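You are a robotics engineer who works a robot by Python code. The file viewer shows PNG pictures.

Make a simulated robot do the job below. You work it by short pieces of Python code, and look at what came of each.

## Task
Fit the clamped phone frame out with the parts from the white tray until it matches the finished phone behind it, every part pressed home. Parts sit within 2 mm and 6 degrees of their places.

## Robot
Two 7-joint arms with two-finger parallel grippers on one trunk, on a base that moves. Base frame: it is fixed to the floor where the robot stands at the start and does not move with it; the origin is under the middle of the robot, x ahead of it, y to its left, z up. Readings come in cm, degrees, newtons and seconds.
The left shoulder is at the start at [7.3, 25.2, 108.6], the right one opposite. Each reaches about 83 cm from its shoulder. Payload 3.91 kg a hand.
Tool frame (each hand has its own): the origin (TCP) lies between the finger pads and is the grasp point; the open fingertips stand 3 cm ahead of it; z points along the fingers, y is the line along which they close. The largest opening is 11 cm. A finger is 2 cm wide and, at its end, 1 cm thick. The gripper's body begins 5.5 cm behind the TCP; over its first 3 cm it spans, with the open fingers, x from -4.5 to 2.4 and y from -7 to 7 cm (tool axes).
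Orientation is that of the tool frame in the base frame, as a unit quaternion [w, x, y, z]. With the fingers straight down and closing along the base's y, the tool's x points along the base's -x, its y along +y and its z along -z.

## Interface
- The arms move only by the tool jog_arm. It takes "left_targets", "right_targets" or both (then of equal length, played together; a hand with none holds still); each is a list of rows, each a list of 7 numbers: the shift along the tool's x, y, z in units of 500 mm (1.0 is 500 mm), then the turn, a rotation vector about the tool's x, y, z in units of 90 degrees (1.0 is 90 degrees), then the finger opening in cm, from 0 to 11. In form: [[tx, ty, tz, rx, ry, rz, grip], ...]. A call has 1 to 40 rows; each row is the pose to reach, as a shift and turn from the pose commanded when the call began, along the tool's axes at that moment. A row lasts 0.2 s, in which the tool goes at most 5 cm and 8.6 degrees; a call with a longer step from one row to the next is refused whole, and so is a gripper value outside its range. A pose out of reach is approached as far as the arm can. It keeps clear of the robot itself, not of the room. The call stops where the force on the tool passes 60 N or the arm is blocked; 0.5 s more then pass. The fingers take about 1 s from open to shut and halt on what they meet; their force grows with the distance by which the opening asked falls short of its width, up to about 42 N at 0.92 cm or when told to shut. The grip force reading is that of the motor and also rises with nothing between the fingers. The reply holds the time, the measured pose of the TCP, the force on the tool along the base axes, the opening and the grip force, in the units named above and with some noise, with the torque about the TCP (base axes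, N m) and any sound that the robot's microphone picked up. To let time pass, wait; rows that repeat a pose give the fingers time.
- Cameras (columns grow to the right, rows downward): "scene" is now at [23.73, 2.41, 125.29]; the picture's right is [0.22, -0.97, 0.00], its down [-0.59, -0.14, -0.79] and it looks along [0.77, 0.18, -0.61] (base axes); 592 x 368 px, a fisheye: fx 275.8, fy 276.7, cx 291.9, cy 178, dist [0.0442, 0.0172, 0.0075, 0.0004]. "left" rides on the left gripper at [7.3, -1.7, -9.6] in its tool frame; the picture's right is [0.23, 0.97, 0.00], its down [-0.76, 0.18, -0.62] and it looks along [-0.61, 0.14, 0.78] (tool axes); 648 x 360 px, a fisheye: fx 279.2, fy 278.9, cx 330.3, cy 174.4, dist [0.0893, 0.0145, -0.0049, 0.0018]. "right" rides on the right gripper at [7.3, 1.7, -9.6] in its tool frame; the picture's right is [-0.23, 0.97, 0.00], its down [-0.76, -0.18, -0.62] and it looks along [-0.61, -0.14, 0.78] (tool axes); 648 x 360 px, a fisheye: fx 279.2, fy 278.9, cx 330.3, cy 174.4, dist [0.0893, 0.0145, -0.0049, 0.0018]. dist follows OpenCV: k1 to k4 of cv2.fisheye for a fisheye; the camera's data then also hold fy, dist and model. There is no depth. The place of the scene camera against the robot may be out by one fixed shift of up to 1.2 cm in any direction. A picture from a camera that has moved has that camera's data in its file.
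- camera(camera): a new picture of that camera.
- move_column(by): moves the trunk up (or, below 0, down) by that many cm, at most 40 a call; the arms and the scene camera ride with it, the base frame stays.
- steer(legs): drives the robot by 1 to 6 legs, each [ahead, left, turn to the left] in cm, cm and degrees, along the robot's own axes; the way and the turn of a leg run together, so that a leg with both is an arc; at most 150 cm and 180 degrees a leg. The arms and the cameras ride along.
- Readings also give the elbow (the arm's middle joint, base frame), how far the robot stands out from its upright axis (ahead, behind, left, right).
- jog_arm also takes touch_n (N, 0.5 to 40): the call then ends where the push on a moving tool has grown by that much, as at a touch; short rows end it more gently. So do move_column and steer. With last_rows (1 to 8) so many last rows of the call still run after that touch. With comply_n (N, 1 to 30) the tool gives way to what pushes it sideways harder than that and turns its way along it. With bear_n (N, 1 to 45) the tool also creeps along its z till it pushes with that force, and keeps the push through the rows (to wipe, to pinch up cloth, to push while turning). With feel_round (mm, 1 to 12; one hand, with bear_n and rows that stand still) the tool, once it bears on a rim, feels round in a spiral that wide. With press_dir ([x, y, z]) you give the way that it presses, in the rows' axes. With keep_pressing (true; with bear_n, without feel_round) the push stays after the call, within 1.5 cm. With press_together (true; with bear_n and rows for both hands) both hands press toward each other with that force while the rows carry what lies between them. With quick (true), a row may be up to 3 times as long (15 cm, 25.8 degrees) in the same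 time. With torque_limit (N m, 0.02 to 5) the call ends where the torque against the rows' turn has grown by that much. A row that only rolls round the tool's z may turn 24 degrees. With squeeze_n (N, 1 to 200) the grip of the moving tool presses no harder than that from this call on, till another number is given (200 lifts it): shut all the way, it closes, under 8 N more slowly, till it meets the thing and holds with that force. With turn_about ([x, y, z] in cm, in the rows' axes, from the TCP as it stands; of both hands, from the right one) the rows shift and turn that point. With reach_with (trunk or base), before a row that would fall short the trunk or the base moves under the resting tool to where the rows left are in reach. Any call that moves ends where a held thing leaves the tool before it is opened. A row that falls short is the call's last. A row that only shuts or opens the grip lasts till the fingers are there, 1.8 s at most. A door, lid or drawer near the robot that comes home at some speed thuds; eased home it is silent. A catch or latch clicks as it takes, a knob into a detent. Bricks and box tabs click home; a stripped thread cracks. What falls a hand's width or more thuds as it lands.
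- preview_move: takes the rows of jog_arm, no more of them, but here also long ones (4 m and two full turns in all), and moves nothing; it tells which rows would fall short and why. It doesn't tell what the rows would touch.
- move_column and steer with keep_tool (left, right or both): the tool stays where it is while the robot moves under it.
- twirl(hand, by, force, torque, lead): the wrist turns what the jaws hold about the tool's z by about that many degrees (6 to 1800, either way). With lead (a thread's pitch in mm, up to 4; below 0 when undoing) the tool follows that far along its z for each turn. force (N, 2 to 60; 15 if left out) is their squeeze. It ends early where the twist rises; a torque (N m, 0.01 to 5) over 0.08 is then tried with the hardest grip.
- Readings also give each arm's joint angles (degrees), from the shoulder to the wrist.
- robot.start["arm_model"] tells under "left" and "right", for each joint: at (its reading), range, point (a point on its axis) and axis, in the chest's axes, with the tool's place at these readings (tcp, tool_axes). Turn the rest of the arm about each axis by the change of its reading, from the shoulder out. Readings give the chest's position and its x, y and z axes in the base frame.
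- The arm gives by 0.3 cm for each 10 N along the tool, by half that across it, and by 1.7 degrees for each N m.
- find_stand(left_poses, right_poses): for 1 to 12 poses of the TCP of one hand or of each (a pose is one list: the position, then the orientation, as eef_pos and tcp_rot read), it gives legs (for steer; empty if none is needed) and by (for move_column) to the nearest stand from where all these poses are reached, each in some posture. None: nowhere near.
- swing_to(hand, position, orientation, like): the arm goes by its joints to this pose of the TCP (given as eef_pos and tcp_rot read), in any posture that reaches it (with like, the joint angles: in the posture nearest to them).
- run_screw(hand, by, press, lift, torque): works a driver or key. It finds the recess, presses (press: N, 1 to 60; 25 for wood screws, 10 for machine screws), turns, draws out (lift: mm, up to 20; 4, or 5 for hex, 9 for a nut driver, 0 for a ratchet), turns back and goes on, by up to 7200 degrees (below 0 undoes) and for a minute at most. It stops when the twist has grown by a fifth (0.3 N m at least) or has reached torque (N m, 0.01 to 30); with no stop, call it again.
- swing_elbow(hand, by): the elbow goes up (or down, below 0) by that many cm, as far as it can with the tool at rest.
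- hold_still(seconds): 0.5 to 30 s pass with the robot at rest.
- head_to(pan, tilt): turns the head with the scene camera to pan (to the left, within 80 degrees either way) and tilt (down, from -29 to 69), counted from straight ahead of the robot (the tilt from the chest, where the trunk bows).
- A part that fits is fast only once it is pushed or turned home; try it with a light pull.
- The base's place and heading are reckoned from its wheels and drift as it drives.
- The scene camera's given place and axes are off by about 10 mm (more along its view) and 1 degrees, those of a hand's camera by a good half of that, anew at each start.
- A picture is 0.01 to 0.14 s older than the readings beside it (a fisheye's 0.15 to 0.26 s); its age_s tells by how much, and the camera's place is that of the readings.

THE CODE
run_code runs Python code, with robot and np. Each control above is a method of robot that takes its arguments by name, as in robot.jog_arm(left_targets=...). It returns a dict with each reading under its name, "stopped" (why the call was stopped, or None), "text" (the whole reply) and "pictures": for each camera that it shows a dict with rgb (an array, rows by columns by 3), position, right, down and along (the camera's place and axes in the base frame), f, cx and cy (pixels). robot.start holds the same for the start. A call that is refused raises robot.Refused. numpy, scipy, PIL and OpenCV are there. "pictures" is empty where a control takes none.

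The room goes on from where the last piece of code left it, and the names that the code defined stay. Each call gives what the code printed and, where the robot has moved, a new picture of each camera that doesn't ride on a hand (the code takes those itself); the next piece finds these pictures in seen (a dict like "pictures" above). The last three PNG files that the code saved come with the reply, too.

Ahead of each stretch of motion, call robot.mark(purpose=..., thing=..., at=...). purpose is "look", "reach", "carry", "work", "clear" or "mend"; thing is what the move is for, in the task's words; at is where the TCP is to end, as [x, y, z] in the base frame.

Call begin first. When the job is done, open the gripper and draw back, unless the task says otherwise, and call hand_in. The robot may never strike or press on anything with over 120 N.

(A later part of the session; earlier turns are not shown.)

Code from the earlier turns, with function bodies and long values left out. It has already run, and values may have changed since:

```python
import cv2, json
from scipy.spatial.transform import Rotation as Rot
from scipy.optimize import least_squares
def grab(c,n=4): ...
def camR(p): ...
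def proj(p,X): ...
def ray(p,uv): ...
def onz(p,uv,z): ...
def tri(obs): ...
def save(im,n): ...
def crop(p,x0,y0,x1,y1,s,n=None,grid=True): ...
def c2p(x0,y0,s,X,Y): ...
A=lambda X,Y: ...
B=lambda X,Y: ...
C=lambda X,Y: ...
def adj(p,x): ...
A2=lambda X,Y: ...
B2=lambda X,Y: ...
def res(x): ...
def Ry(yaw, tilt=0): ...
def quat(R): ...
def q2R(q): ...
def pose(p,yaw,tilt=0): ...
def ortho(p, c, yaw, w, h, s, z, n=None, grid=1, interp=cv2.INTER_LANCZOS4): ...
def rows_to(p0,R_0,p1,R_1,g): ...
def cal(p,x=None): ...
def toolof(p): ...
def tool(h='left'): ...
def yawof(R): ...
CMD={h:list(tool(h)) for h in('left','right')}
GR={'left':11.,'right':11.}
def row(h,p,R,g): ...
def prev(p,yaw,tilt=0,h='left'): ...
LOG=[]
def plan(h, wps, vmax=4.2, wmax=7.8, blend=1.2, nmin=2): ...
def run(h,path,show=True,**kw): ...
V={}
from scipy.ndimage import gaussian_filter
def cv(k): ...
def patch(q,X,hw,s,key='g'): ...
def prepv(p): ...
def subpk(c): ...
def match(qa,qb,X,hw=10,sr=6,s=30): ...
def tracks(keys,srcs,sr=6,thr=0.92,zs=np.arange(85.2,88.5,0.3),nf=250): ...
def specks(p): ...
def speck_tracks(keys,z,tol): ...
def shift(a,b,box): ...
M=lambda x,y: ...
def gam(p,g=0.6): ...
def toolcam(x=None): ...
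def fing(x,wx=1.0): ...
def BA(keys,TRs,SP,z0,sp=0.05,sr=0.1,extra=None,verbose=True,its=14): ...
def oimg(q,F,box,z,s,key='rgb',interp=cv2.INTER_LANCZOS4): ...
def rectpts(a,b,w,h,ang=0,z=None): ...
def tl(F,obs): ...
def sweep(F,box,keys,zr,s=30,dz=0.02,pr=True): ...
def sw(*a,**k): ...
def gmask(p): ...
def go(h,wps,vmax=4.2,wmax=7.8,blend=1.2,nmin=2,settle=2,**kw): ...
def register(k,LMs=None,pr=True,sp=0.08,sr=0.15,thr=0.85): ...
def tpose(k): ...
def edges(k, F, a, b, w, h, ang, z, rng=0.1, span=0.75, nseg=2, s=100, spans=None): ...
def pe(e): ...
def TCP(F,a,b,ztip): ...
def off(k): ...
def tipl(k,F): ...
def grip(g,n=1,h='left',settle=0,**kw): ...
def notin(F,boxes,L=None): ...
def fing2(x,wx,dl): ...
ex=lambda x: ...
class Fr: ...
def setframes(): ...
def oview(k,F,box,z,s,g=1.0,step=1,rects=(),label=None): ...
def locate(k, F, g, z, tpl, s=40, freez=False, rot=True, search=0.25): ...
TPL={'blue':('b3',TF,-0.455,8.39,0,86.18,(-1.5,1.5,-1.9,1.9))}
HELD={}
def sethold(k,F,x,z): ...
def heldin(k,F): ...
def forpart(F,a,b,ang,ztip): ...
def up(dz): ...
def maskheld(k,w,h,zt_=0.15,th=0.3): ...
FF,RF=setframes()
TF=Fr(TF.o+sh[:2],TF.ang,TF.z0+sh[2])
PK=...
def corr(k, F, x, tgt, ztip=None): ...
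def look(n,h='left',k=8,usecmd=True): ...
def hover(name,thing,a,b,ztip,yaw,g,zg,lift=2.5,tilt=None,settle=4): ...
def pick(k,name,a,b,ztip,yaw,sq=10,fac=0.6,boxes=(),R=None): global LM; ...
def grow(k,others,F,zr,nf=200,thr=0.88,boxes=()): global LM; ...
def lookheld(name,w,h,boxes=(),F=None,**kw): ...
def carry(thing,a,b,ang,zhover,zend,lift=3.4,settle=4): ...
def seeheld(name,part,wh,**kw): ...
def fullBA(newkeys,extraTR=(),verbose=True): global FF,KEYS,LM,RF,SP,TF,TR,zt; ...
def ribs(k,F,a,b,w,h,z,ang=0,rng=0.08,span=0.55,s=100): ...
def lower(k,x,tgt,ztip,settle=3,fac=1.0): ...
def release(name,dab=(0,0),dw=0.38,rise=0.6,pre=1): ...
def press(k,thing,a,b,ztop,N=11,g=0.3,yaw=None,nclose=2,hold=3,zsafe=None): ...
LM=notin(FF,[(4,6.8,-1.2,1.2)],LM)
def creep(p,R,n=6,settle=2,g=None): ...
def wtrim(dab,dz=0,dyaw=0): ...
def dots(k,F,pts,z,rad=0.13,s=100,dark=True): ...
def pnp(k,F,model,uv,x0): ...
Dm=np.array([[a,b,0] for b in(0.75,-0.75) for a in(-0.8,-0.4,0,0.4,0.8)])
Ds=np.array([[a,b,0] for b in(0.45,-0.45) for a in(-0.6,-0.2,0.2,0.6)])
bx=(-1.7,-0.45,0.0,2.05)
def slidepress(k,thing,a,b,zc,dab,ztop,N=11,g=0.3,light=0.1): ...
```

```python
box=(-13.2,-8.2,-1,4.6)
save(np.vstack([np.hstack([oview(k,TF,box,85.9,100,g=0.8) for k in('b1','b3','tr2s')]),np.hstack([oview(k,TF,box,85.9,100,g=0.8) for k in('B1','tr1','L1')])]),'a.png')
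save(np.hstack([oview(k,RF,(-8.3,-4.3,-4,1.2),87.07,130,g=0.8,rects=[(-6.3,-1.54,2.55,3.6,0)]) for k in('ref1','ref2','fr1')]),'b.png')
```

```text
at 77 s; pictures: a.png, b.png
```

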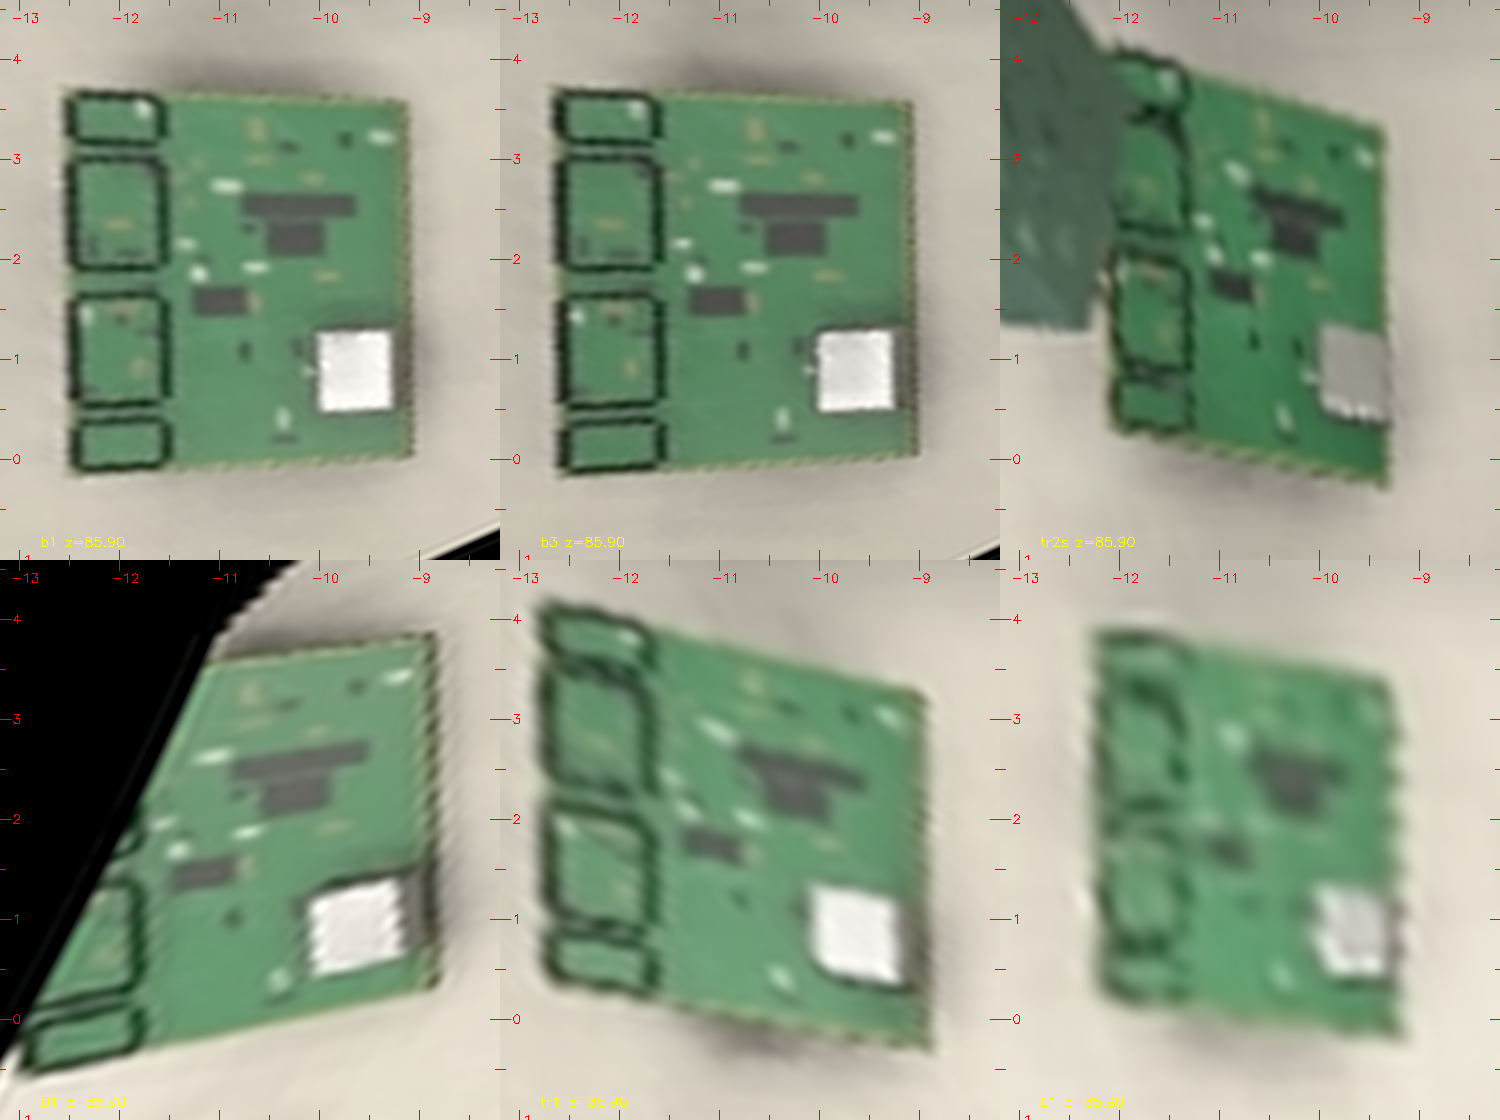

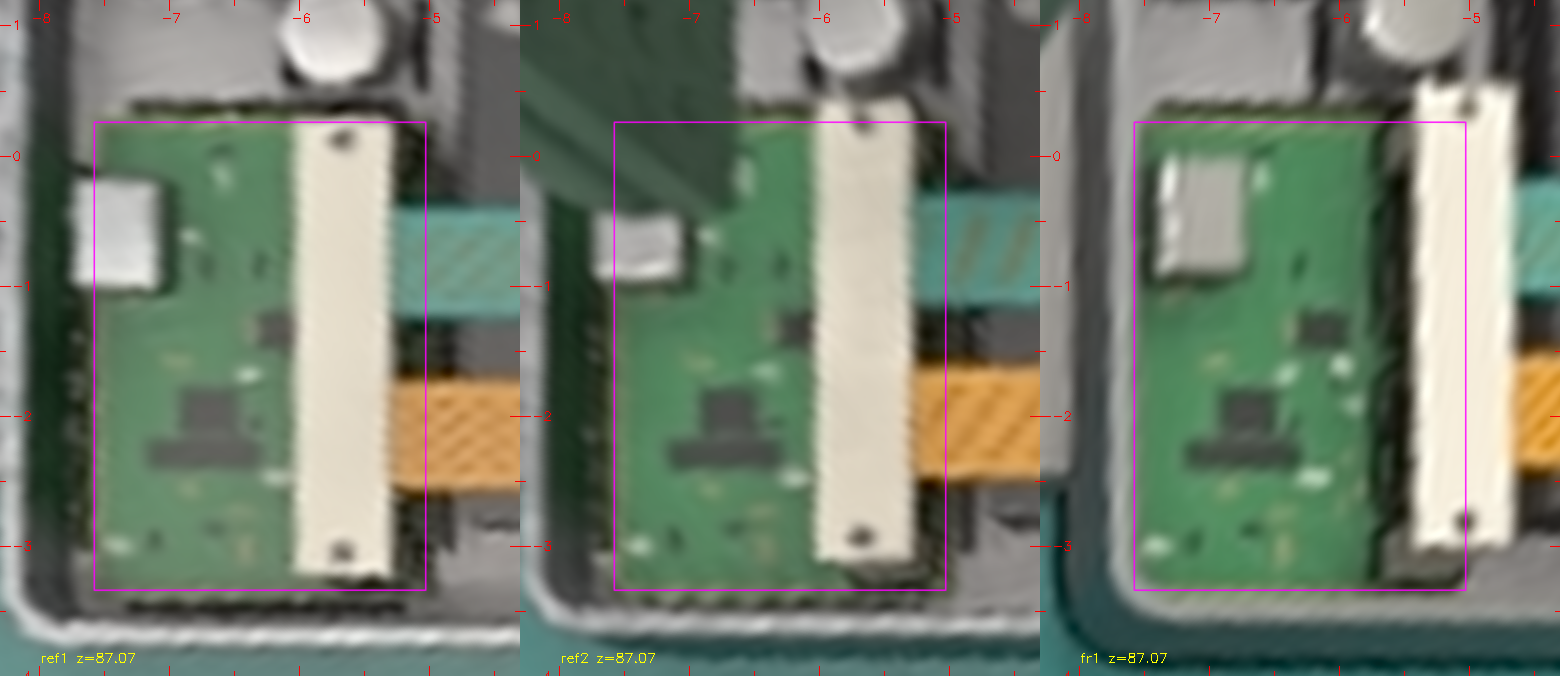

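```python
def tri_o(F,z,obs):
    X,e=tri([(cv(k),proj(cv(k),F.w(a,b,z))) for k,(a,b) in obs.items()]);return F.l(X),np.abs(e).max()
Cs=[tri_o(TF,85.9,o_) for o_ in[{'b1':(-12.55,3.73),'tr2s':(-12.13,4.17),'tr1':(-12.8,4.22)},{'b1':(-12.47,-0.16),'tr2s':(-12.13,0.28),'tr1':(-12.74,0.3),'B1':(-13,-0.57)},{'b1':(-9.15,3.57),'tr2s':(-9.36,3.33),'B1':(-8.9,3.86),'tr1':(-8.97,3.25)},{'b1':(-9.08,0.03),'tr2s':(-9.3,-0.25),'B1':(-8.85,0.33),'tr1':(-8.9,-0.3)},{'b1':(-9.38,3.22),'tr2s':(-9.55,3.02),'B1':(-9.2,3.42),'tr1':(-9.3,3.03)},{'b1':(-11.2,1.85),'tr2s':(-11.05,2.04),'B1':(-11.42,1.68),'tr1':(-11.3,2.07)},{'b1':(-10.36,0.4),'tr2s':(-10.36,0.42),'B1':(-10.4,0.38),'tr1':(-10.4,0.4)},{'b1':(-9.64,0.88),'tr2s':(-9.65,0.88),'B1':(-9.63,0.9),'tr1':(-9.65,0.85)}]]
for c_ in Cs: print(c_[0].round(3),c_[1])
# general 6-dof plane frame
class Fr3:
    def __init__(s,o,R): s.o=np.array(o,float);s.R=R;s.z0=0
    def w(s,a,b,z):
        a,b,z=np.broadcast_arrays(a,b,z);return s.o+np.stack([a,b,z],-1)@s.R.T
    def l(s,X): return (np.asarray(X)-s.o)@s.R
def fit3(keys,P0,tpl,s=30,free=(0,1,2,3,4,5)):
    j,G,a,b,an,zt_,box=tpl;Gs=G.sub(a,b,an);qj=cv(j);Q=[cv(k) for k in keys]
    T0=oimg(qj,Gs,box,zt_,s,interp=cv2.INTER_CUBIC);m0=oimg(qj,Gs,box,zt_,s,'mask',cv2.INTER_NEAREST)
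    ms=[m0*oimg(q,P0,box,0,s,'mask',cv2.INTER_NEAREST) for q in Q]
    def hp(im,m):
        im=gaussian_filter(im,(1.2,1.2,0));im=(im-gaussian_filter(im*m[...,None],(7,7,0))/(gaussian_filter(m,7)[...,None]+1e-6))*m[...,None];return im/np.linalg.norm(im)
    Ts=[hp(T0,m) for m in ms]
    def P_(x): return Fr3(P0.o+P0.R@x[:3],P0.R@Rot.from_rotvec(np.radians(x[3:])).as_matrix())
    def f(x): return np.concatenate([(hp(oimg(q,P_(x),box,0,s,interp=cv2.INTER_CUBIC),m)-T_).ravel() for q,m,T_ in zip(Q,ms,Ts)])
    x=np.zeros(6);st=np.array([.01,.01,.01,.3,.3,.3]);E=np.eye(6)[list(free)]
    for it in range(14):
        J=np.array([(f(x+st*e)-f(x-st*e))/2 for e in E]).T;x=x+(np.clip(np.linalg.solve(J.T@J,-J.T@f(x)),-5,5)@E)*st
    return P_(x),round(1-(f(x)**2).sum()/2/len(Q),3)
C_=np.array([c_[0] for c_ in Cs[:4]]);ea=(C_[0]+C_[1]-C_[2]-C_[3]);eb=(C_[1]+C_[3]-C_[0]-C_[2]);print(np.linalg.norm(ea)/2,np.linalg.norm(eb)/2)
M3=np.eye(3);M3[:2,:2]=TF.M
ea/=np.linalg.norm(ea);n=np.cross(ea,eb);n/=np.linalg.norm(n);P0=Fr3(TF.w(*C_.mean(0)),M3@np.array([ea,np.cross(n,ea),n]).T)
TPL['green']=('ref1',RF,-6.3,-1.54,0,87.07,(-1.2,0.2,-1.7,0.35))
PG,c=fit3(['b1','tr2s','tr1','B1'],P0,TPL['green']);print(TF.l(PG.o),(M3.T@PG.R).round(3),c,(M3.T@P0.R).round(3),TF.l(P0.o))
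save(np.hstack([oview(k,PG,(-1.8,1.8,-2.3,2.3),0,140,g=0.8,rects=[(0,0,2.55,3.6,0)]) for k in('b1','tr2s','tr1')]),'a.png')
```

```text
[-11.756   3.602  86.65 ] 0.3
[-11.801  -0.07   86.58 ] 0.7
[-9.533  3.653 85.415] 0.3
[-9.478 -0.014 85.402] 0.4
[-9.669  3.267 85.56 ] 0.2
[-10.915   1.853  86.209] 0.3
[-10.353   0.397  85.927] 0.3
[-9.664  0.879 85.878] 0.2
2.573282963096345 3.6697319452829515
[-10.60896583   1.79660838  86.05785022] [[-0.886  0.028  0.462]
 [-0.022 -1.     0.018]
 [ 0.463  0.006  0.887]] 0.957 [[-0.883  0.014  0.469]
 [-0.021 -1.    -0.009]
 [ 0.469 -0.018  0.883]] [-10.64208684   1.79270435  86.01150598]
at 77 s; pictures: a.png
```

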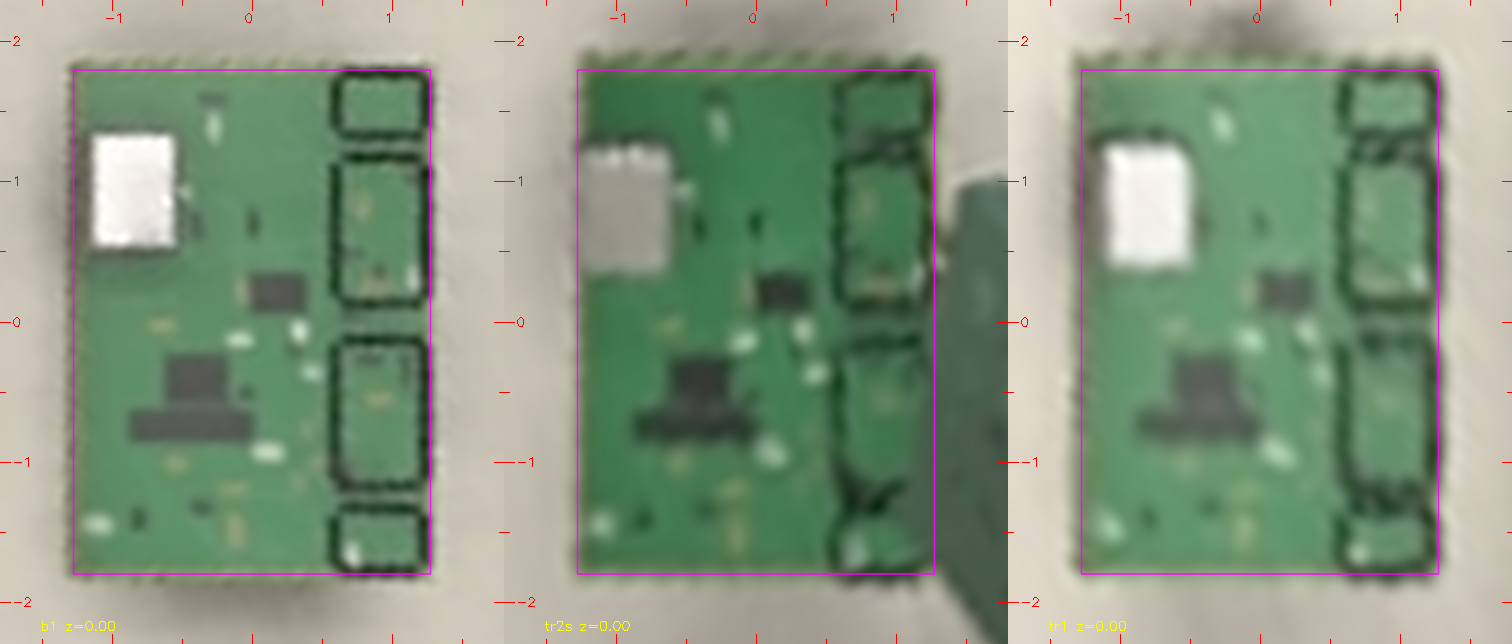

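```python
def toolfor(P,a,b,z,flip=False):
    x=P.R[:,0]*(-1 if flip else 1);zz=-P.R[:,2];R=np.array([x,np.cross(zz,x),zz]).T
    return P.w(a,b,z)-3*zz,R
p,R=toolfor(PG,-0.42,0.94,1.3);print(p,yawof(R))
c=CMD['left'][0];top=TCP(FF,0,0,89.2)[2]
wps=[(np.r_[c[:2],top-0.3],None,None),(p-1.6*R[:,2]+[0,0,0.6],R,1.7),(p,R,1.7)]
path=plan('left',wps,blend=1.5);print(len(path),robot.preview_move(left_targets=[row('left',*w) for w in path])['text'])
print(min(w[0][2]+3*w[1][2,2] for w in path[3:-4])-TF.z0)
```

```text
[61.60157337 41.53584135 89.84257069] -48.41304586338216
16 every row is in reach
88.9062807848492
at 77 s; pictures: scene
```

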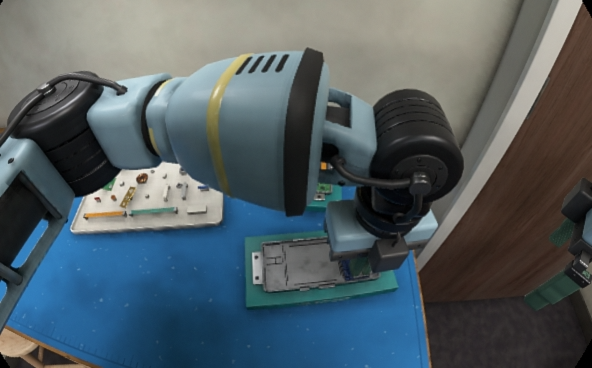

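```python
robot.mark(purpose='reach',thing='green board',at=toolfor(PG,-0.42,0.94,0.08)[0].round(1).tolist())
r=run('left',path+[path[-1]]*4);print(r['left_joint angles'])
look('g1');register('g1')
def tip3(k,P):
    tp,tR=tpose(k);Rr=P.R.T@tR@np.diag([1,-1,-1.]);
    if Rr[0,0]<0: Rr=P.R.T@tR@np.diag([-1,1,-1.])
    return P.l(tp+3*tR[:,2]).round(3),Rot.from_matrix(Rr).as_rotvec(degrees=True).round(2)
print(tip3('g1',PG))
PG2,c=fit3(['b1','tr2s','tr1','B1','g1'],PG,TPL['green']);print(PG.l(PG2.o),c,tip3('g1',PG2))
PG3,c=fit3(['g1'],PG,TPL['green']);print(PG.l(PG3.o),c,tip3('g1',PG3))
crop(V['g1'],0,0,648,360,2.2,'a.png',grid=False)
print(sw(PG2,(-1.3,-0.4,0.35,1.5),['g1','b1','tr2s','B1'],(0,0.5),dz=0.01))
save(np.hstack([oview(k,PG2,(-1.8,1.8,-2.3,2.3),0.24,140,g=0.8,rects=[rectpts(0,0,2.55,3.6,0,0),(-0.88,0.94,0.6,0.8,0)]) for k in('g1','b1','tr2s')]),'b.png')
```

```text
t=81.4 cmd [61.6  41.54 89.84] -48.4 cam [61.43 41.45 89.72] -48.44 [-17.79  19.68] meas [61.54, 41.44, 89.79] F [-0.2, 0.6, -0.1] w 1.62 0.0
    ["left joints allow a turn about the tool's z of: [310.0, -20.0]"]
[128.7, 49.3, -104.8, 91.3, -100.1, 104.3, 145.6]
g1: n=24 med=0.78 bad=14 tool [61.574 41.483 89.858] -48.41 tilt [-17.83  19.61] | vis-cmd [-0.027 -0.053  0.015] vis-cam [-0.027 -0.053  0.015] tip-cmd [-0.028 -0.054  0.015]
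(array([-0.433,  0.996,  1.323]), array([0.01, 0.01, 0.01]))
[-0.01135549  0.01004413  0.0112503 ] 0.915 (array([-0.402,  0.981,  1.321]), array([ 0.32,  0.59, -0.35]))
[-0.11889311 -0.01659734 -0.18878607] 0.806 (array([-0.351,  0.896,  1.576]), array([ 4.37, -1.53, -0.23]))
{'g1/b1': (0.18, 0.54), 'g1/tr2s': (0.22, 0.7), 'g1/B1': (0.21, 0.59), 'b1/tr2s': (0.15, 0.64), 'b1/B1': (0.23, 0.95), 'tr2s/B1': (0.2, 0.61)}
at 81 s; pictures: scene, a.png, b.png
```

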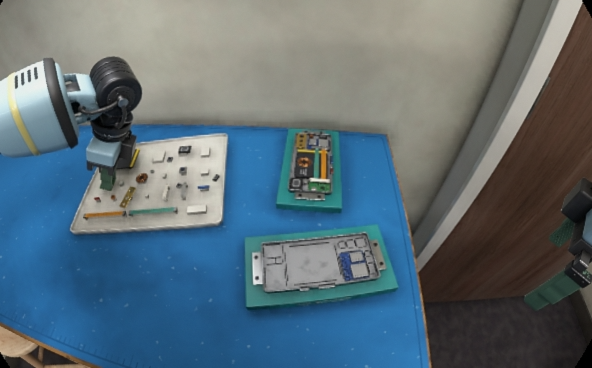

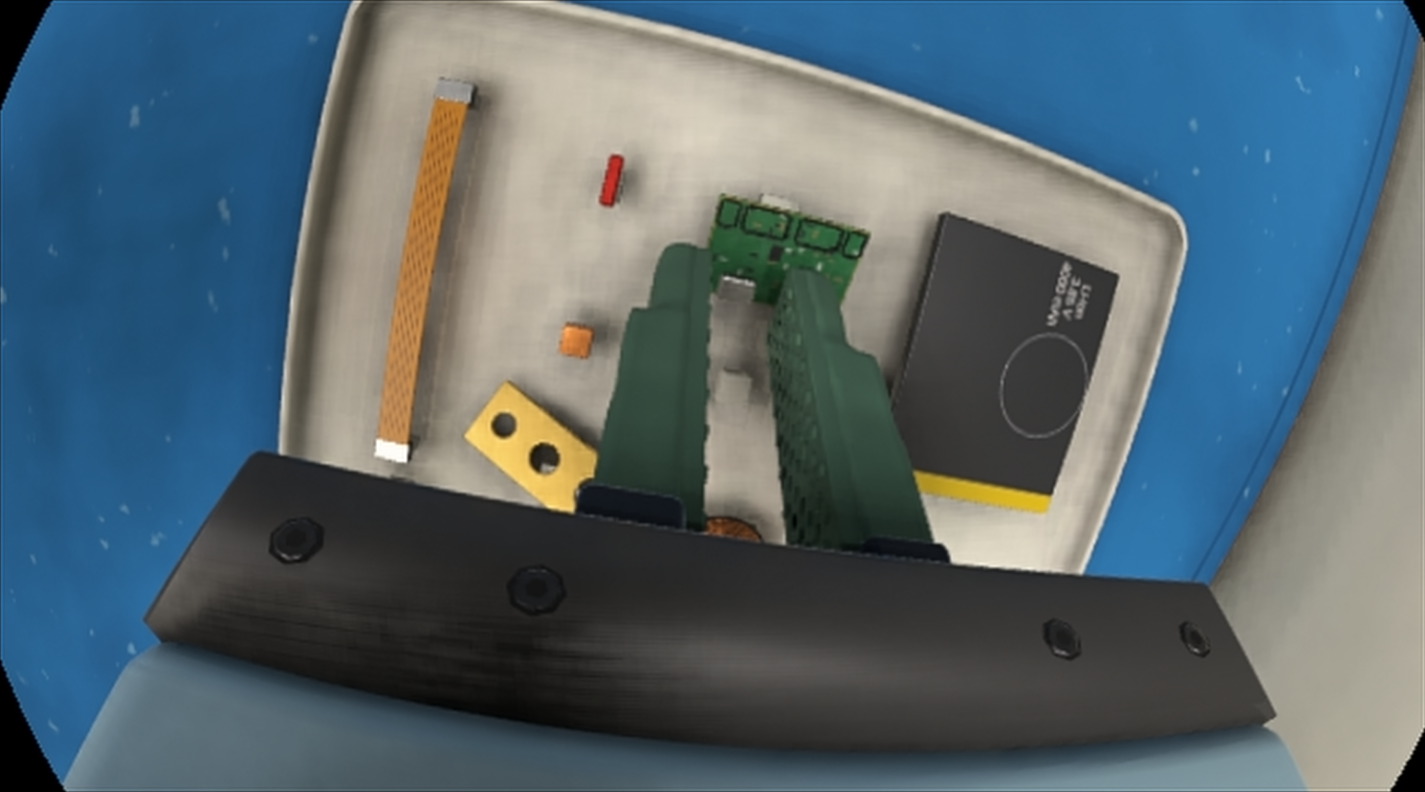

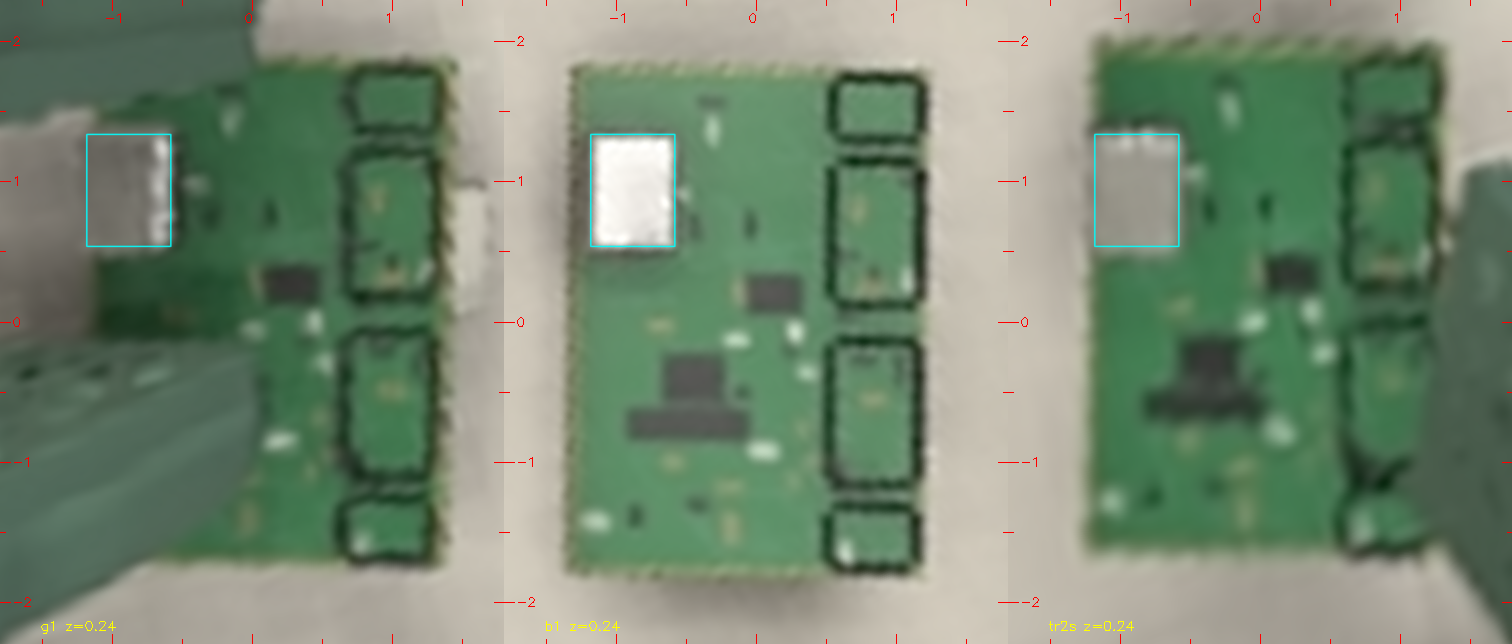

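```python
Fr3.sub=lambda s,a,b,an:Fr3(s.w(a,b,0),s.R@Rot.from_euler('z',an,degrees=True).as_matrix())
PG=PG2
TPL['green2']=('b1',PG,0,0,0,0.0,(-0.45,1.2,-1.7,1.7))
for t in LM: t[1].pop('g1',None)
LM=notin(TF,[(-13,-8.8,-0.6,4.4)],LM);V['g1']['dx']=np.zeros(6);register('g1')
for free in[(0,1,2),(0,1,2,5),(0,1,2,3,4,5)]:
    P_,c=fit3(['g1'],PG,TPL['green2'],free=free);print(PG.l(P_.o).round(3),c,tip3('g1',P_))
print(tip3('g1',PG))
```

```text
g1: n=17 med=0.37 bad=2 tool [61.588 41.467 89.837] -48.31 tilt [-17.77  19.63] | vis-cmd [-0.014 -0.069 -0.005] vis-cam [-0.014 -0.069 -0.005] tip-cmd [-0.011 -0.068 -0.006]
[-0.038  0.026  0.033] 0.937 (array([-0.393,  0.953,  1.28 ]), array([ 0.27,  0.62, -0.21]))
[-0.024  0.036  0.064] 0.938 (array([-0.411,  0.941,  1.25 ]), array([0.27, 0.62, 0.05]))
[-0.023  0.037  0.058] 0.938 (array([-0.394,  0.942,  1.261]), array([0.2 , 1.45, 0.04]))
(array([-0.431,  0.979,  1.313]), array([ 0.27,  0.62, -0.21]))
at 81 s; pictures: none, as the robot has not moved
```

```python
R=CMD['left'][1];p=CMD['left'][0]+PG.R@np.array([-0.01,-0.01,-1.20])
r=go('left',[(p,R,1.7)],vmax=0.5,settle=3)
look('g2');register('g2')
for free in[(0,1,2),(0,1,2,5)]:
    P_,c=fit3(['g2'],PG,TPL['green2'],free=free);print(PG.l(P_.o).round(3),c,tip3('g2',P_))
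print(tip3('g2',PG))
save(oview('g2',PG,(-2.5,2,-2.3,2.8),0.1,170,g=0.8,rects=[rectpts(0,0,2.55,3.6,0,0),rectpts(-0.88,0.94,0.6,0.8,0,0.22)]),'b.png')
```

```text
t=83.1 cmd [61.24 41.96 88.78] -48.4 cam [61.13 41.82 88.66] -48.43 [-17.8   19.66] meas [61.21, 41.95, 88.87] F [-1.1, -0.8, -0.1] w 1.62 0.0
    ["left joints allow a turn about the tool's z of: [310.0, -20.0]"]
g2: n=15 med=0.36 bad=2 tool [61.177 41.867 88.829] -48.34 tilt [-17.83  19.58] | vis-cmd [-0.062 -0.092  0.049] vis-cam [-0.062 -0.092  0.049] tip-cmd [-0.062 -0.094  0.048]
[-0.006  0.053  0.047] 0.877 (array([-0.396,  0.971,  0.107]), array([ 0.35,  0.62, -0.29]))
[-0.01   0.037  0.04 ] 0.91 (array([-0.375,  0.994,  0.115]), array([ 0.35,  0.61, -1.28]))
(array([-0.402,  1.024,  0.154]), array([ 0.35,  0.62, -0.29]))
at 83 s; pictures: scene, b.png
```

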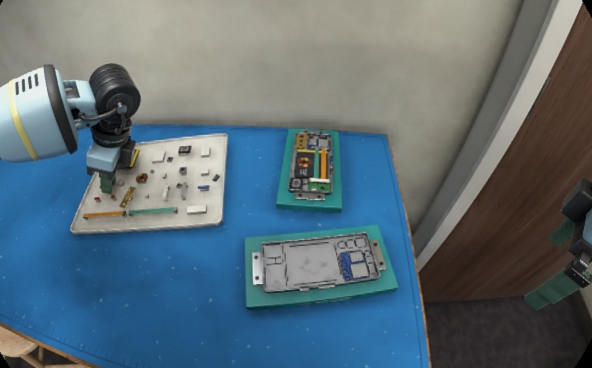

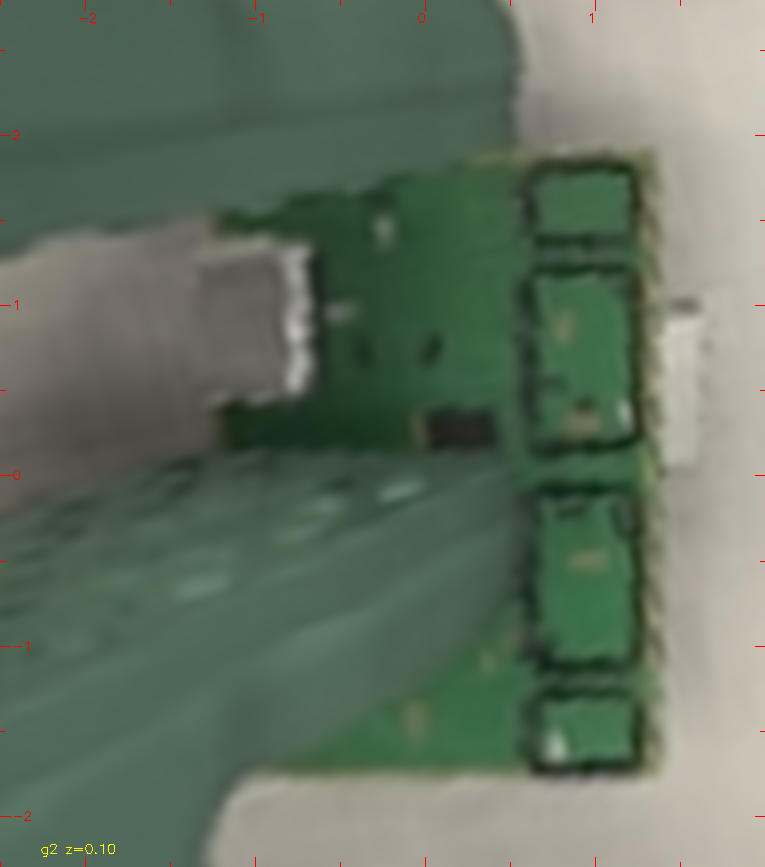

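```python
p=CMD['left'][0]+PG.R@np.array([-0.04,-0.03,-0.07])
r=run('left',[(p,R,1.7)]*2+[(p,R,0)]*3,squeeze_n=12)
look('g3');register('g3')
for free in[(0,1,2),(0,1,2,5)]:
    P_,c=fit3(['g3'],PG,TPL['green2'],free=free);print(PG.l(P_.o).round(3),c,tip3('g3',P_))
print(tip3('g3',PG))
save(oview('g3',PG,(-2.5,2,-2.3,2.8),0.1,170,g=0.8,rects=[rectpts(0,0,2.55,3.6,0,0),rectpts(-0.88,0.94,0.6,0.8,0,0.22)]),'b.png')
```

```text
t=84.6 cmd [61.26 41.98 88.7 ] -48.4 cam [61.17 41.79 88.61] -48.45 [-17.76  19.75] meas [61.24, 41.91, 88.82] F [-1.1, -0.4, 0.5] w 0.8 16.1
    ["left joints allow a turn about the tool's z of: [310.0, -20.0]"]
g3: n=15 med=0.25 bad=1 tool [61.203 41.817 88.796] -48.38 tilt [-17.79  19.64] | vis-cmd [-0.06  -0.161  0.097] vis-cam [-0.06  -0.161  0.097] tip-cmd [-0.058 -0.159  0.097]
[-0.005  0.137  0.087] 0.904 (array([-0.46 ,  0.897,  0.064]), array([ 0.27,  0.59, -0.29]))
[-0.006  0.134  0.086] 0.904 (array([-0.455,  0.901,  0.065]), array([ 0.27,  0.59, -0.47]))
(array([-0.464,  1.034,  0.151]), array([ 0.27,  0.59, -0.29]))
at 85 s; pictures: scene, b.png
```

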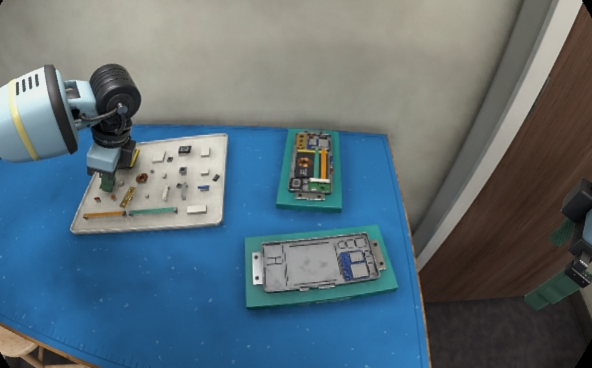

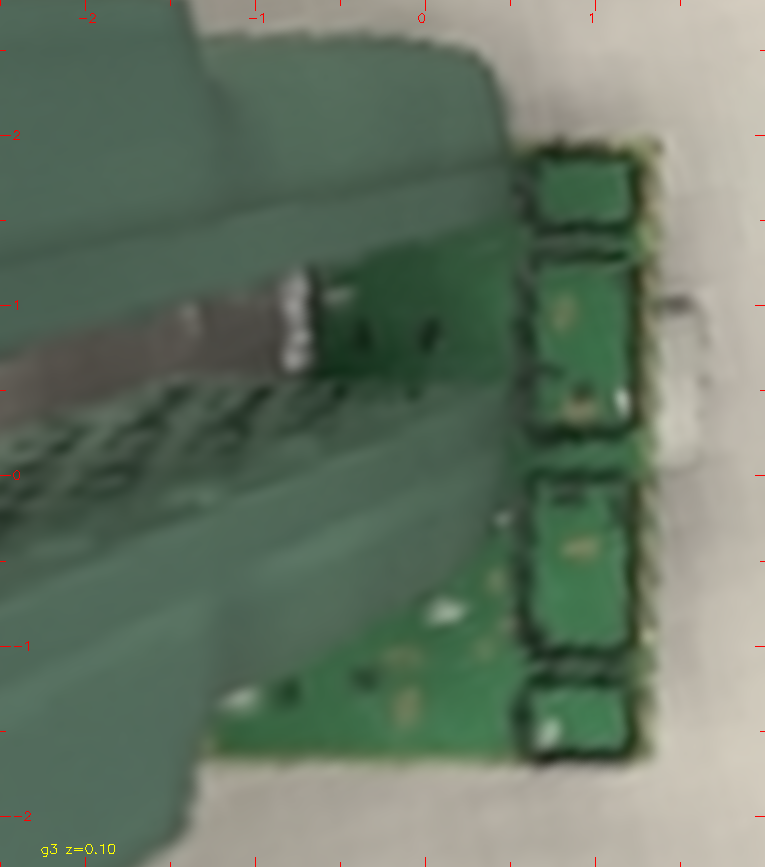

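```python
tp,tR=tpose('g3');PH=Fr3(tR.T@(P_.o-tp),tR.T@P_.R)   # board in the tool frame
HELD['p']=PH.o.copy();HELD['yaw']=-180+0.0
print(PH.o.round(3),PH.R.round(3))
def toolforP(a,b,ang,ztop):
    Rb=Rot.from_euler('z',FF.ang+ang,degrees=True).as_matrix();R=Rb@PH.R.T;return FF.w(a,b,ztop)-R@PH.o,R
def heldP(k):
    tp,tR=tpose(k);return Fr3(tp+tR@PH.o,tR@PH.R)
def showP(P):
    Rl=Rot.from_euler('z',-FF.ang,degrees=True).as_matrix()@P.R;return FF.l(P.o).round(3),Rot.from_matrix(Rl).as_rotvec(degrees=True).round(2)
p,R=toolforP(-6.29,-1.54,0,87.9);print(p,yawof(R))
c,cR=CMD['left']
robot.mark(purpose='carry',thing='green board',at=(p-[0,0,0.83]).round(1).tolist())
c1=c-1.0*cR[:,2]+[0,0,2.2]
wps=[(c-0.8*cR[:,2],cR,None),(c1,cR,None),((c1+p)/2+[0,0,1.8],Ry(220),None),(p+[0,0,1.4],R,None),(p,R,None)]
path=plan('left',wps,blend=1.2);print(len(path),robot.preview_move(left_targets=[row('left',*w) for w in path])['text'])
r=run('left',path+[path[-1]]*4);print(r['left_joint angles'])
def maskP(k,P,w,h):
    q=cv(k);m=V[k]['mask'].copy();cv2.fillConvexPoly(m,cv2.convexHull(proj(q,np.array([P.w(x*(w/2+.15),y*(h/2+.15),z) for x in(-1,0,1) for y in(-1,0,1) for z in(-.3,.15)])).round().astype(np.int32)),0);return m
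def seeP(name,tpl,w,h,free=(0,1,2,5),boxes=()):
    look(name);full=V[name]['mask'];V[name]['mask']=maskP(name,heldP(name),w,h);register(name,notin(FF,boxes));V[name]['mask0']=V[name]['mask'];V[name]['mask']=full
    P0=heldP(name);P_,c=fit3([name],P0,tpl,free=free);print('tips',tipl(name,FF),'expected',showP(P0),'seen',showP(P_),c);return P_
LM=notin(FF,[(3.8,6.8,-3.6,-0.8)],LM)
P_=seeP('g4',TPL['green2'],2.6,3.7);print(showP(fit3(['g4'],P_,TPL['green2'])[0]))
crop(V['g4'],0,0,648,360,2.2,'a.png',grid=False)
```

```text
[0.463 0.898 3.056] [[ 1.    -0.008 -0.01 ]
 [-0.008 -1.    -0.005]
 [-0.01   0.005 -1.   ]]
[65.06993292  5.19553116 91.16458415] 128.33382488405016
27 left hand would fall short: row 26, 27 (row 26: the arm would meet the robot's body; short by 0.6 cm and 178.0 degrees; another posture of the arm reaches the last pose; with reach_with the robot looks for a place from which the rows are in reach)
t=90.9 cmd [65.07  5.2  91.16] 128.3 cam [64.9   5.15 91.07] 128.31 [-0.18  0.72] meas [64.81, 5.22, 91.13] F [-0.1, -0.6, -0.2] w 0.8 16.3
    ["left joints allow a turn about the tool's z of: [180.0, -160.0]"]
[125.4, 23.6, -92.3, 116.2, -86.4, 88.5, 14.6]
g4: n=64 med=0.22 bad=16 tool [64.995  5.14  91.076] 128.29 tilt [-0.19  0.64] | vis-cmd [-0.075 -0.056 -0.089] vis-cam [-0.075 -0.056 -0.089] tip-cmd [-0.077 -0.055 -0.088]
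tips (array([-6.75 , -0.733, 87.876]), np.float64(89.49)) expected (array([-6.296, -1.635, 87.812]), array([-0.03,  0.03, -0.04])) seen (array([-6.294, -1.631, 87.82 ]), array([-0.03,  0.03, -0.09])) 0.916
(array([-6.297, -1.63 , 87.831]), array([ 0.6 ,  1.28, -0.32]))
at 91 s; pictures: scene, a.png
```

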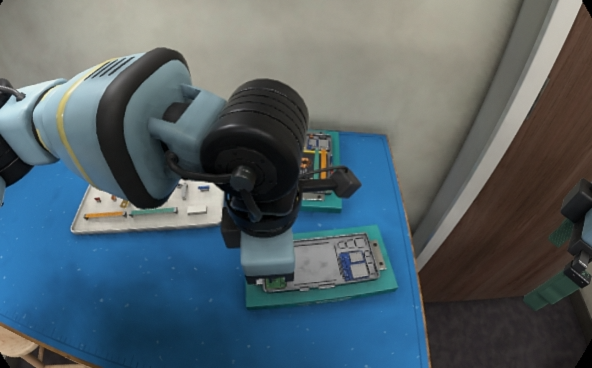

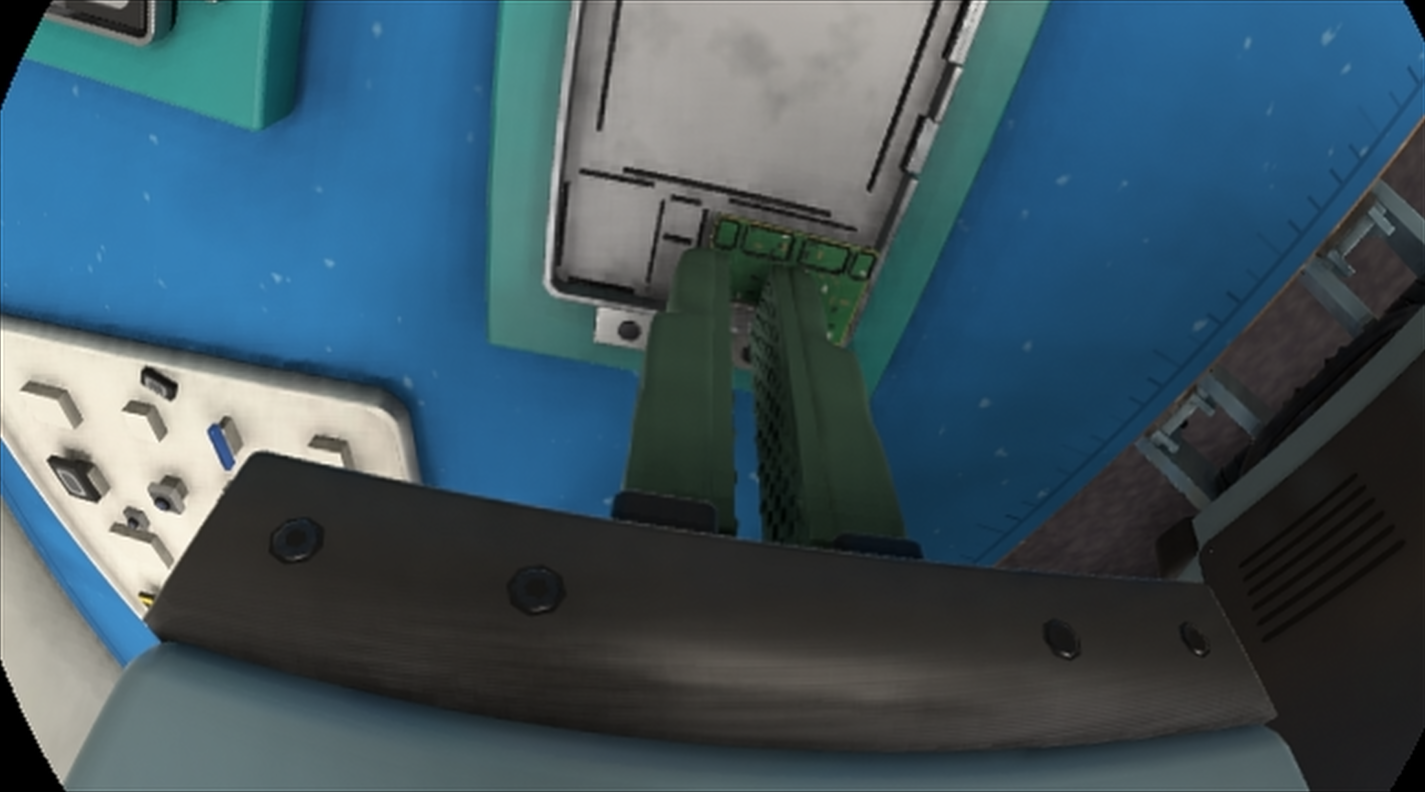

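```python
def lowerP(k,P_,tgt,ztop,settle=3,**kw):
    o_,rv=showP(P_);tipz=tipl(k,FF)[0][2]
    p,R=corr(k,FF,(o_[0],o_[1],rv[2]),tgt,tipz+ztop-o_[2]);c=CMD['left'][0]
    return go('left',[(np.r_[p[:2],(c[2]+p[2])/2],R,None),(p,R,None)],vmax=0.4,settle=settle,**kw)
tgt=(-6.29,-1.54,0)
r=lowerP('g4',P_,tgt,87.25)
P_=seeP('g5',TPL['green2'],2.6,3.7)
save(oview('g5',FF,(-8.6,-3.8,-4.2,1.8),87.05,160,g=0.8,rects=[rectpts(*PK['green']),rectpts(*showP(P_)[0][:2],2.57,3.65,0,showP(P_)[0][2])]),'a.png')
```

```text
t=92.4 cmd [65.14  5.25 90.59] 128.4 cam [65.04  5.36 90.68] 128.31 [-0.26  0.75] meas [65.11, 5.27, 90.65] F [0.1, -0.6, -0.3] w 0.8 16.3
    ["left joints allow a turn about the tool's z of: [180.0, -160.0]"]
g5: n=57 med=0.25 bad=12 tool [65.161  5.272 90.617] 128.3 tilt [-0.16  0.64] | vis-cmd [0.019 0.022 0.023] vis-cam [0.019 0.022 0.023] tip-cmd [0.019 0.023 0.023]
tips (array([-6.748, -0.519, 87.417]), np.float64(89.49)) expected (array([-6.294, -1.421, 87.352]), array([ 0.01,  0.01, -0.03])) seen (array([-6.292, -1.418, 87.359]), array([ 0.01,  0.01, -0.05])) 0.916
at 92 s; pictures: scene, a.png
```

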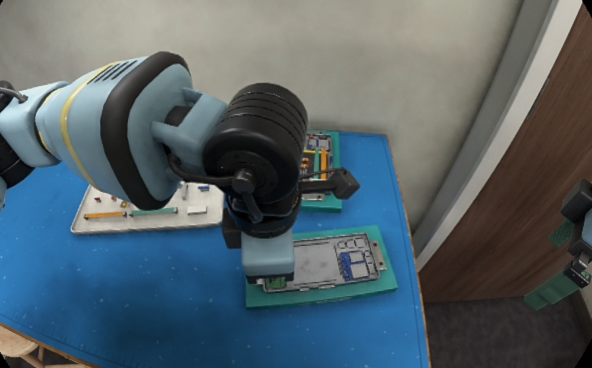

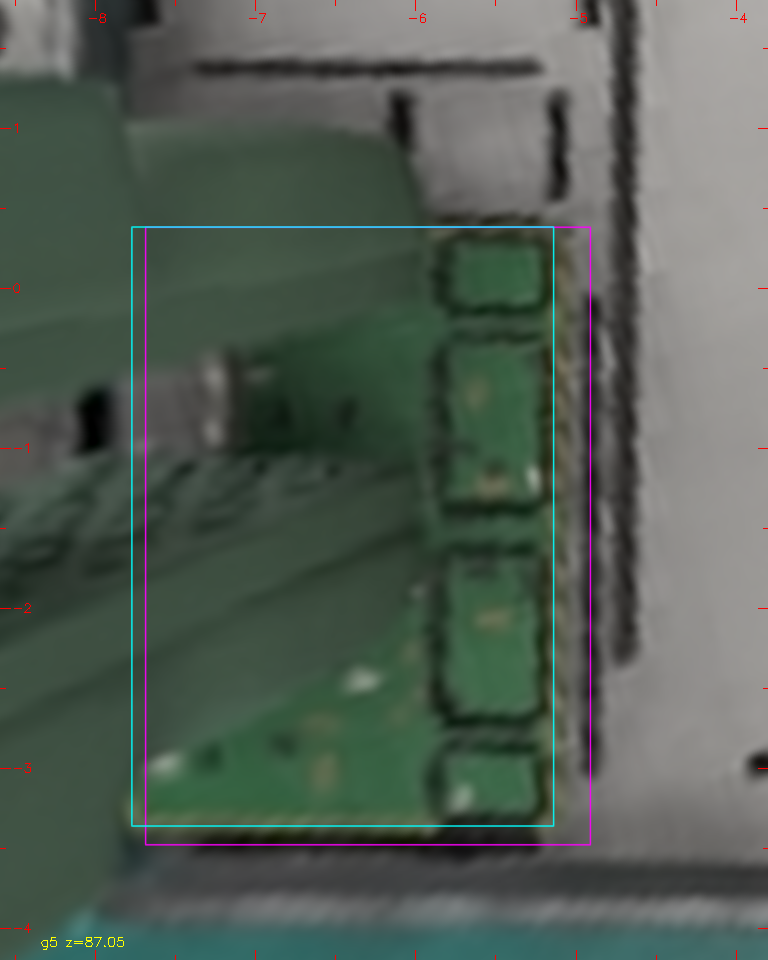

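```python
AM=robot.start['arm_model']['left']
def fk(r_,q=None):
    q=np.array(r_['left_joint angles']) if q is None else q
    Cp=np.array(r_['chest position']);Ca=np.array(r_['chest axes']).T
    R=np.eye(3);t=np.zeros(3);pts=[];axs=[]
    for i in range(7):
        p=R@np.array(AM['point'][i])+t;a=R@np.array(AM['axis'][i]);pts.append(Cp+Ca@p);axs.append(Ca@a)
        Ri=Rot.from_rotvec(a/np.linalg.norm(a)*np.radians(q[i]-AM['at'][i])).as_matrix();R=Ri@R;t=Ri@(t-p)+p
    return Cp+Ca@(R@np.array(AM['tcp'])+t),np.array(pts),np.array(axs)
def rof(k):
    c=V[k]['cmd'][0]
    return [l[5] for l in LOG if np.allclose(l[1],c,atol=1e-6)][-1]
for seq in(['b5','b6','b7'],['s3','s4','s5','s6'],['B3','B4','B5','B8','B9','B10'],['g4','g5'],['b1','b3'],['s1','s2'],['B1','B2']):
    for k0,k1 in zip(seq[:-1],seq[1:]):
        r_=rof(k0);t,P,A_=fk(r_);W=P[5];J=np.array([np.cross(A_[i],W-P[i]) for i in(0,1,3)]).T*np.pi/180
        wc=lambda pR:pR[0]-19*pR[1][:,2]
        print(k0,k1,'cmd',np.linalg.solve(J,wc(V[k1]['cmd'])-wc(V[k0]['cmd'])).round(3),'act',np.linalg.solve(J,wc(tpose(k1))-wc(tpose(k0))).round(3),'read',(np.array(rof(k1)['left_joint angles'])-r_['left_joint angles']).round(1))
```

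```text
b5 b6 cmd [-1.234  0.157  0.31 ] act [-1.228  0.217  0.332] read [-0.7  0.2 -0.6  0.3 -0.7 -0.5  0.2]
b6 b7 cmd [ 1.163 -0.072 -0.116] act [1.154 0.022 0.071] read [ 1.2  0.  -0.1  0.   1.1 -0.2  0.4]
s3 s4 cmd [-0.482  0.224  0.284] act [-0.503  0.308  0.402] read [-0.3  0.3 -0.3  0.4 -0.3 -0.2  0.5]
s4 s5 cmd [-0.132 -0.088 -0.033] act [-0.14  -0.008  0.024] read [-0.1  0.   0.   0.  -0.1 -0.1 -0.5]
s5 s6 cmd [ 0.937 -0.068 -0.086] act [ 0.923 -0.22  -0.104] read [ 0.5 -0.2  0.4 -0.1  0.5  0.5  0.2]
B3 B4 cmd [-0.604  0.066  0.37 ] act [-0.609 -0.007  0.385] read [-0.3  0.  -0.3  0.4 -0.3 -0.3  0.5]
B4 B5 cmd [-0.046  0.051 -0.075] act [-0.021  0.172  0.009] read [ 0.   0.2  0.   0.   0.   0.  -0.2]
B5 B8 cmd [-0.059 -0.125 -0.064] act [ 0.017 -0.19  -0.052] read [ 0.  -0.2  0.   0.   0.   0.   0.1]
B8 B9 cmd [ 0.  0. -0.] act [-0.014  0.012 -0.152] read [-0.1  0.   0.  -0.2  0.   0.  -0.2]
B9 B10 cmd [ 0.827 -0.001 -0.026] act [0.625 0.003 0.081] read [0.3 0.  0.3 0.1 0.3 0.3 0.1]
g4 g5 cmd [-0.99   0.025 -0.103] act [-0.812  0.068 -0.282] read [-0.5  0.  -0.3 -0.4 -0.6 -0.3 -0.3]
b1 b3 cmd [-1.623  0.131  0.149] act [-1.565  0.086 -0.149] read [-1.5  0.2 -0.1  0.  -0.5 -1.7  0.1]
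s1 s2 cmd [-1.701 -0.09  -0.099] act [-1.639 -0.225 -0.199] read [-1.4 -0.2 -0.3 -0.2 -0.9 -1.5 -2.6]
B1 B2 cmd [-1.     0.034  0.041] act [-0.986 -0.007 -0.021] read [-0.8  0.  -0.2 -0.1 -0.6 -0.7 -0.1]
at 92 s; pictures: none, as the robot has not moved
```

```python
def nudge(dab,dz=0,dyaw=0,settle=3,n=2):
    c,cR=CMD['left'];p=c+np.r_[FF.M@np.array(dab,float),dz];R=Rot.from_euler('z',dyaw,degrees=True).as_matrix()@cR
    return run('left',[(np.r_[p[:2],c[2]+dz*0.3],R,GR['left'])]+[(np.r_[p[:2],c[2]+dz*(0.3+0.7*i/(n-1))],R,GR['left']) for i in range(1,n)]+[(p,R,GR['left'])]*settle)
r=nudge((0,-0.085),-0.24,n=3)
P_=seeP('g6',TPL['green2'],2.6,3.7)
save(oview('g6',FF,(-8.6,-3.8,-4.2,1.8),87.05,160,g=0.8,rects=[rectpts(*PK['green']),rectpts(*showP(P_)[0][:2],2.57,3.65,0,showP(P_)[0][2])]),'a.png')
```

```text
t=93.7 cmd [65.08  5.2  90.35] 128.4 cam [64.85  5.18 90.28] 128.41 [-0.16  0.64] meas [65.07, 5.25, 90.51] F [-0.1, 0.4, 1.4] w 0.8 16.0
    ["left joints allow a turn about the tool's z of: [180.0, -160.0]"]
g6: n=58 med=0.24 bad=13 tool [65.116  5.136 90.427] 128.32 tilt [-0.13  0.61] | vis-cmd [ 0.04  -0.061  0.073] vis-cam [ 0.04  -0.061  0.073] tip-cmd [ 0.041 -0.062  0.073]
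tips (array([-6.668, -0.64 , 87.227]), np.float64(89.51)) expected (array([-6.213, -1.542, 87.162]), array([ 0.01, -0.04, -0.02])) seen (array([-6.221, -1.542, 87.154]), array([ 0.01, -0.04, -0.  ])) 0.912
at 94 s; pictures: scene, a.png
```

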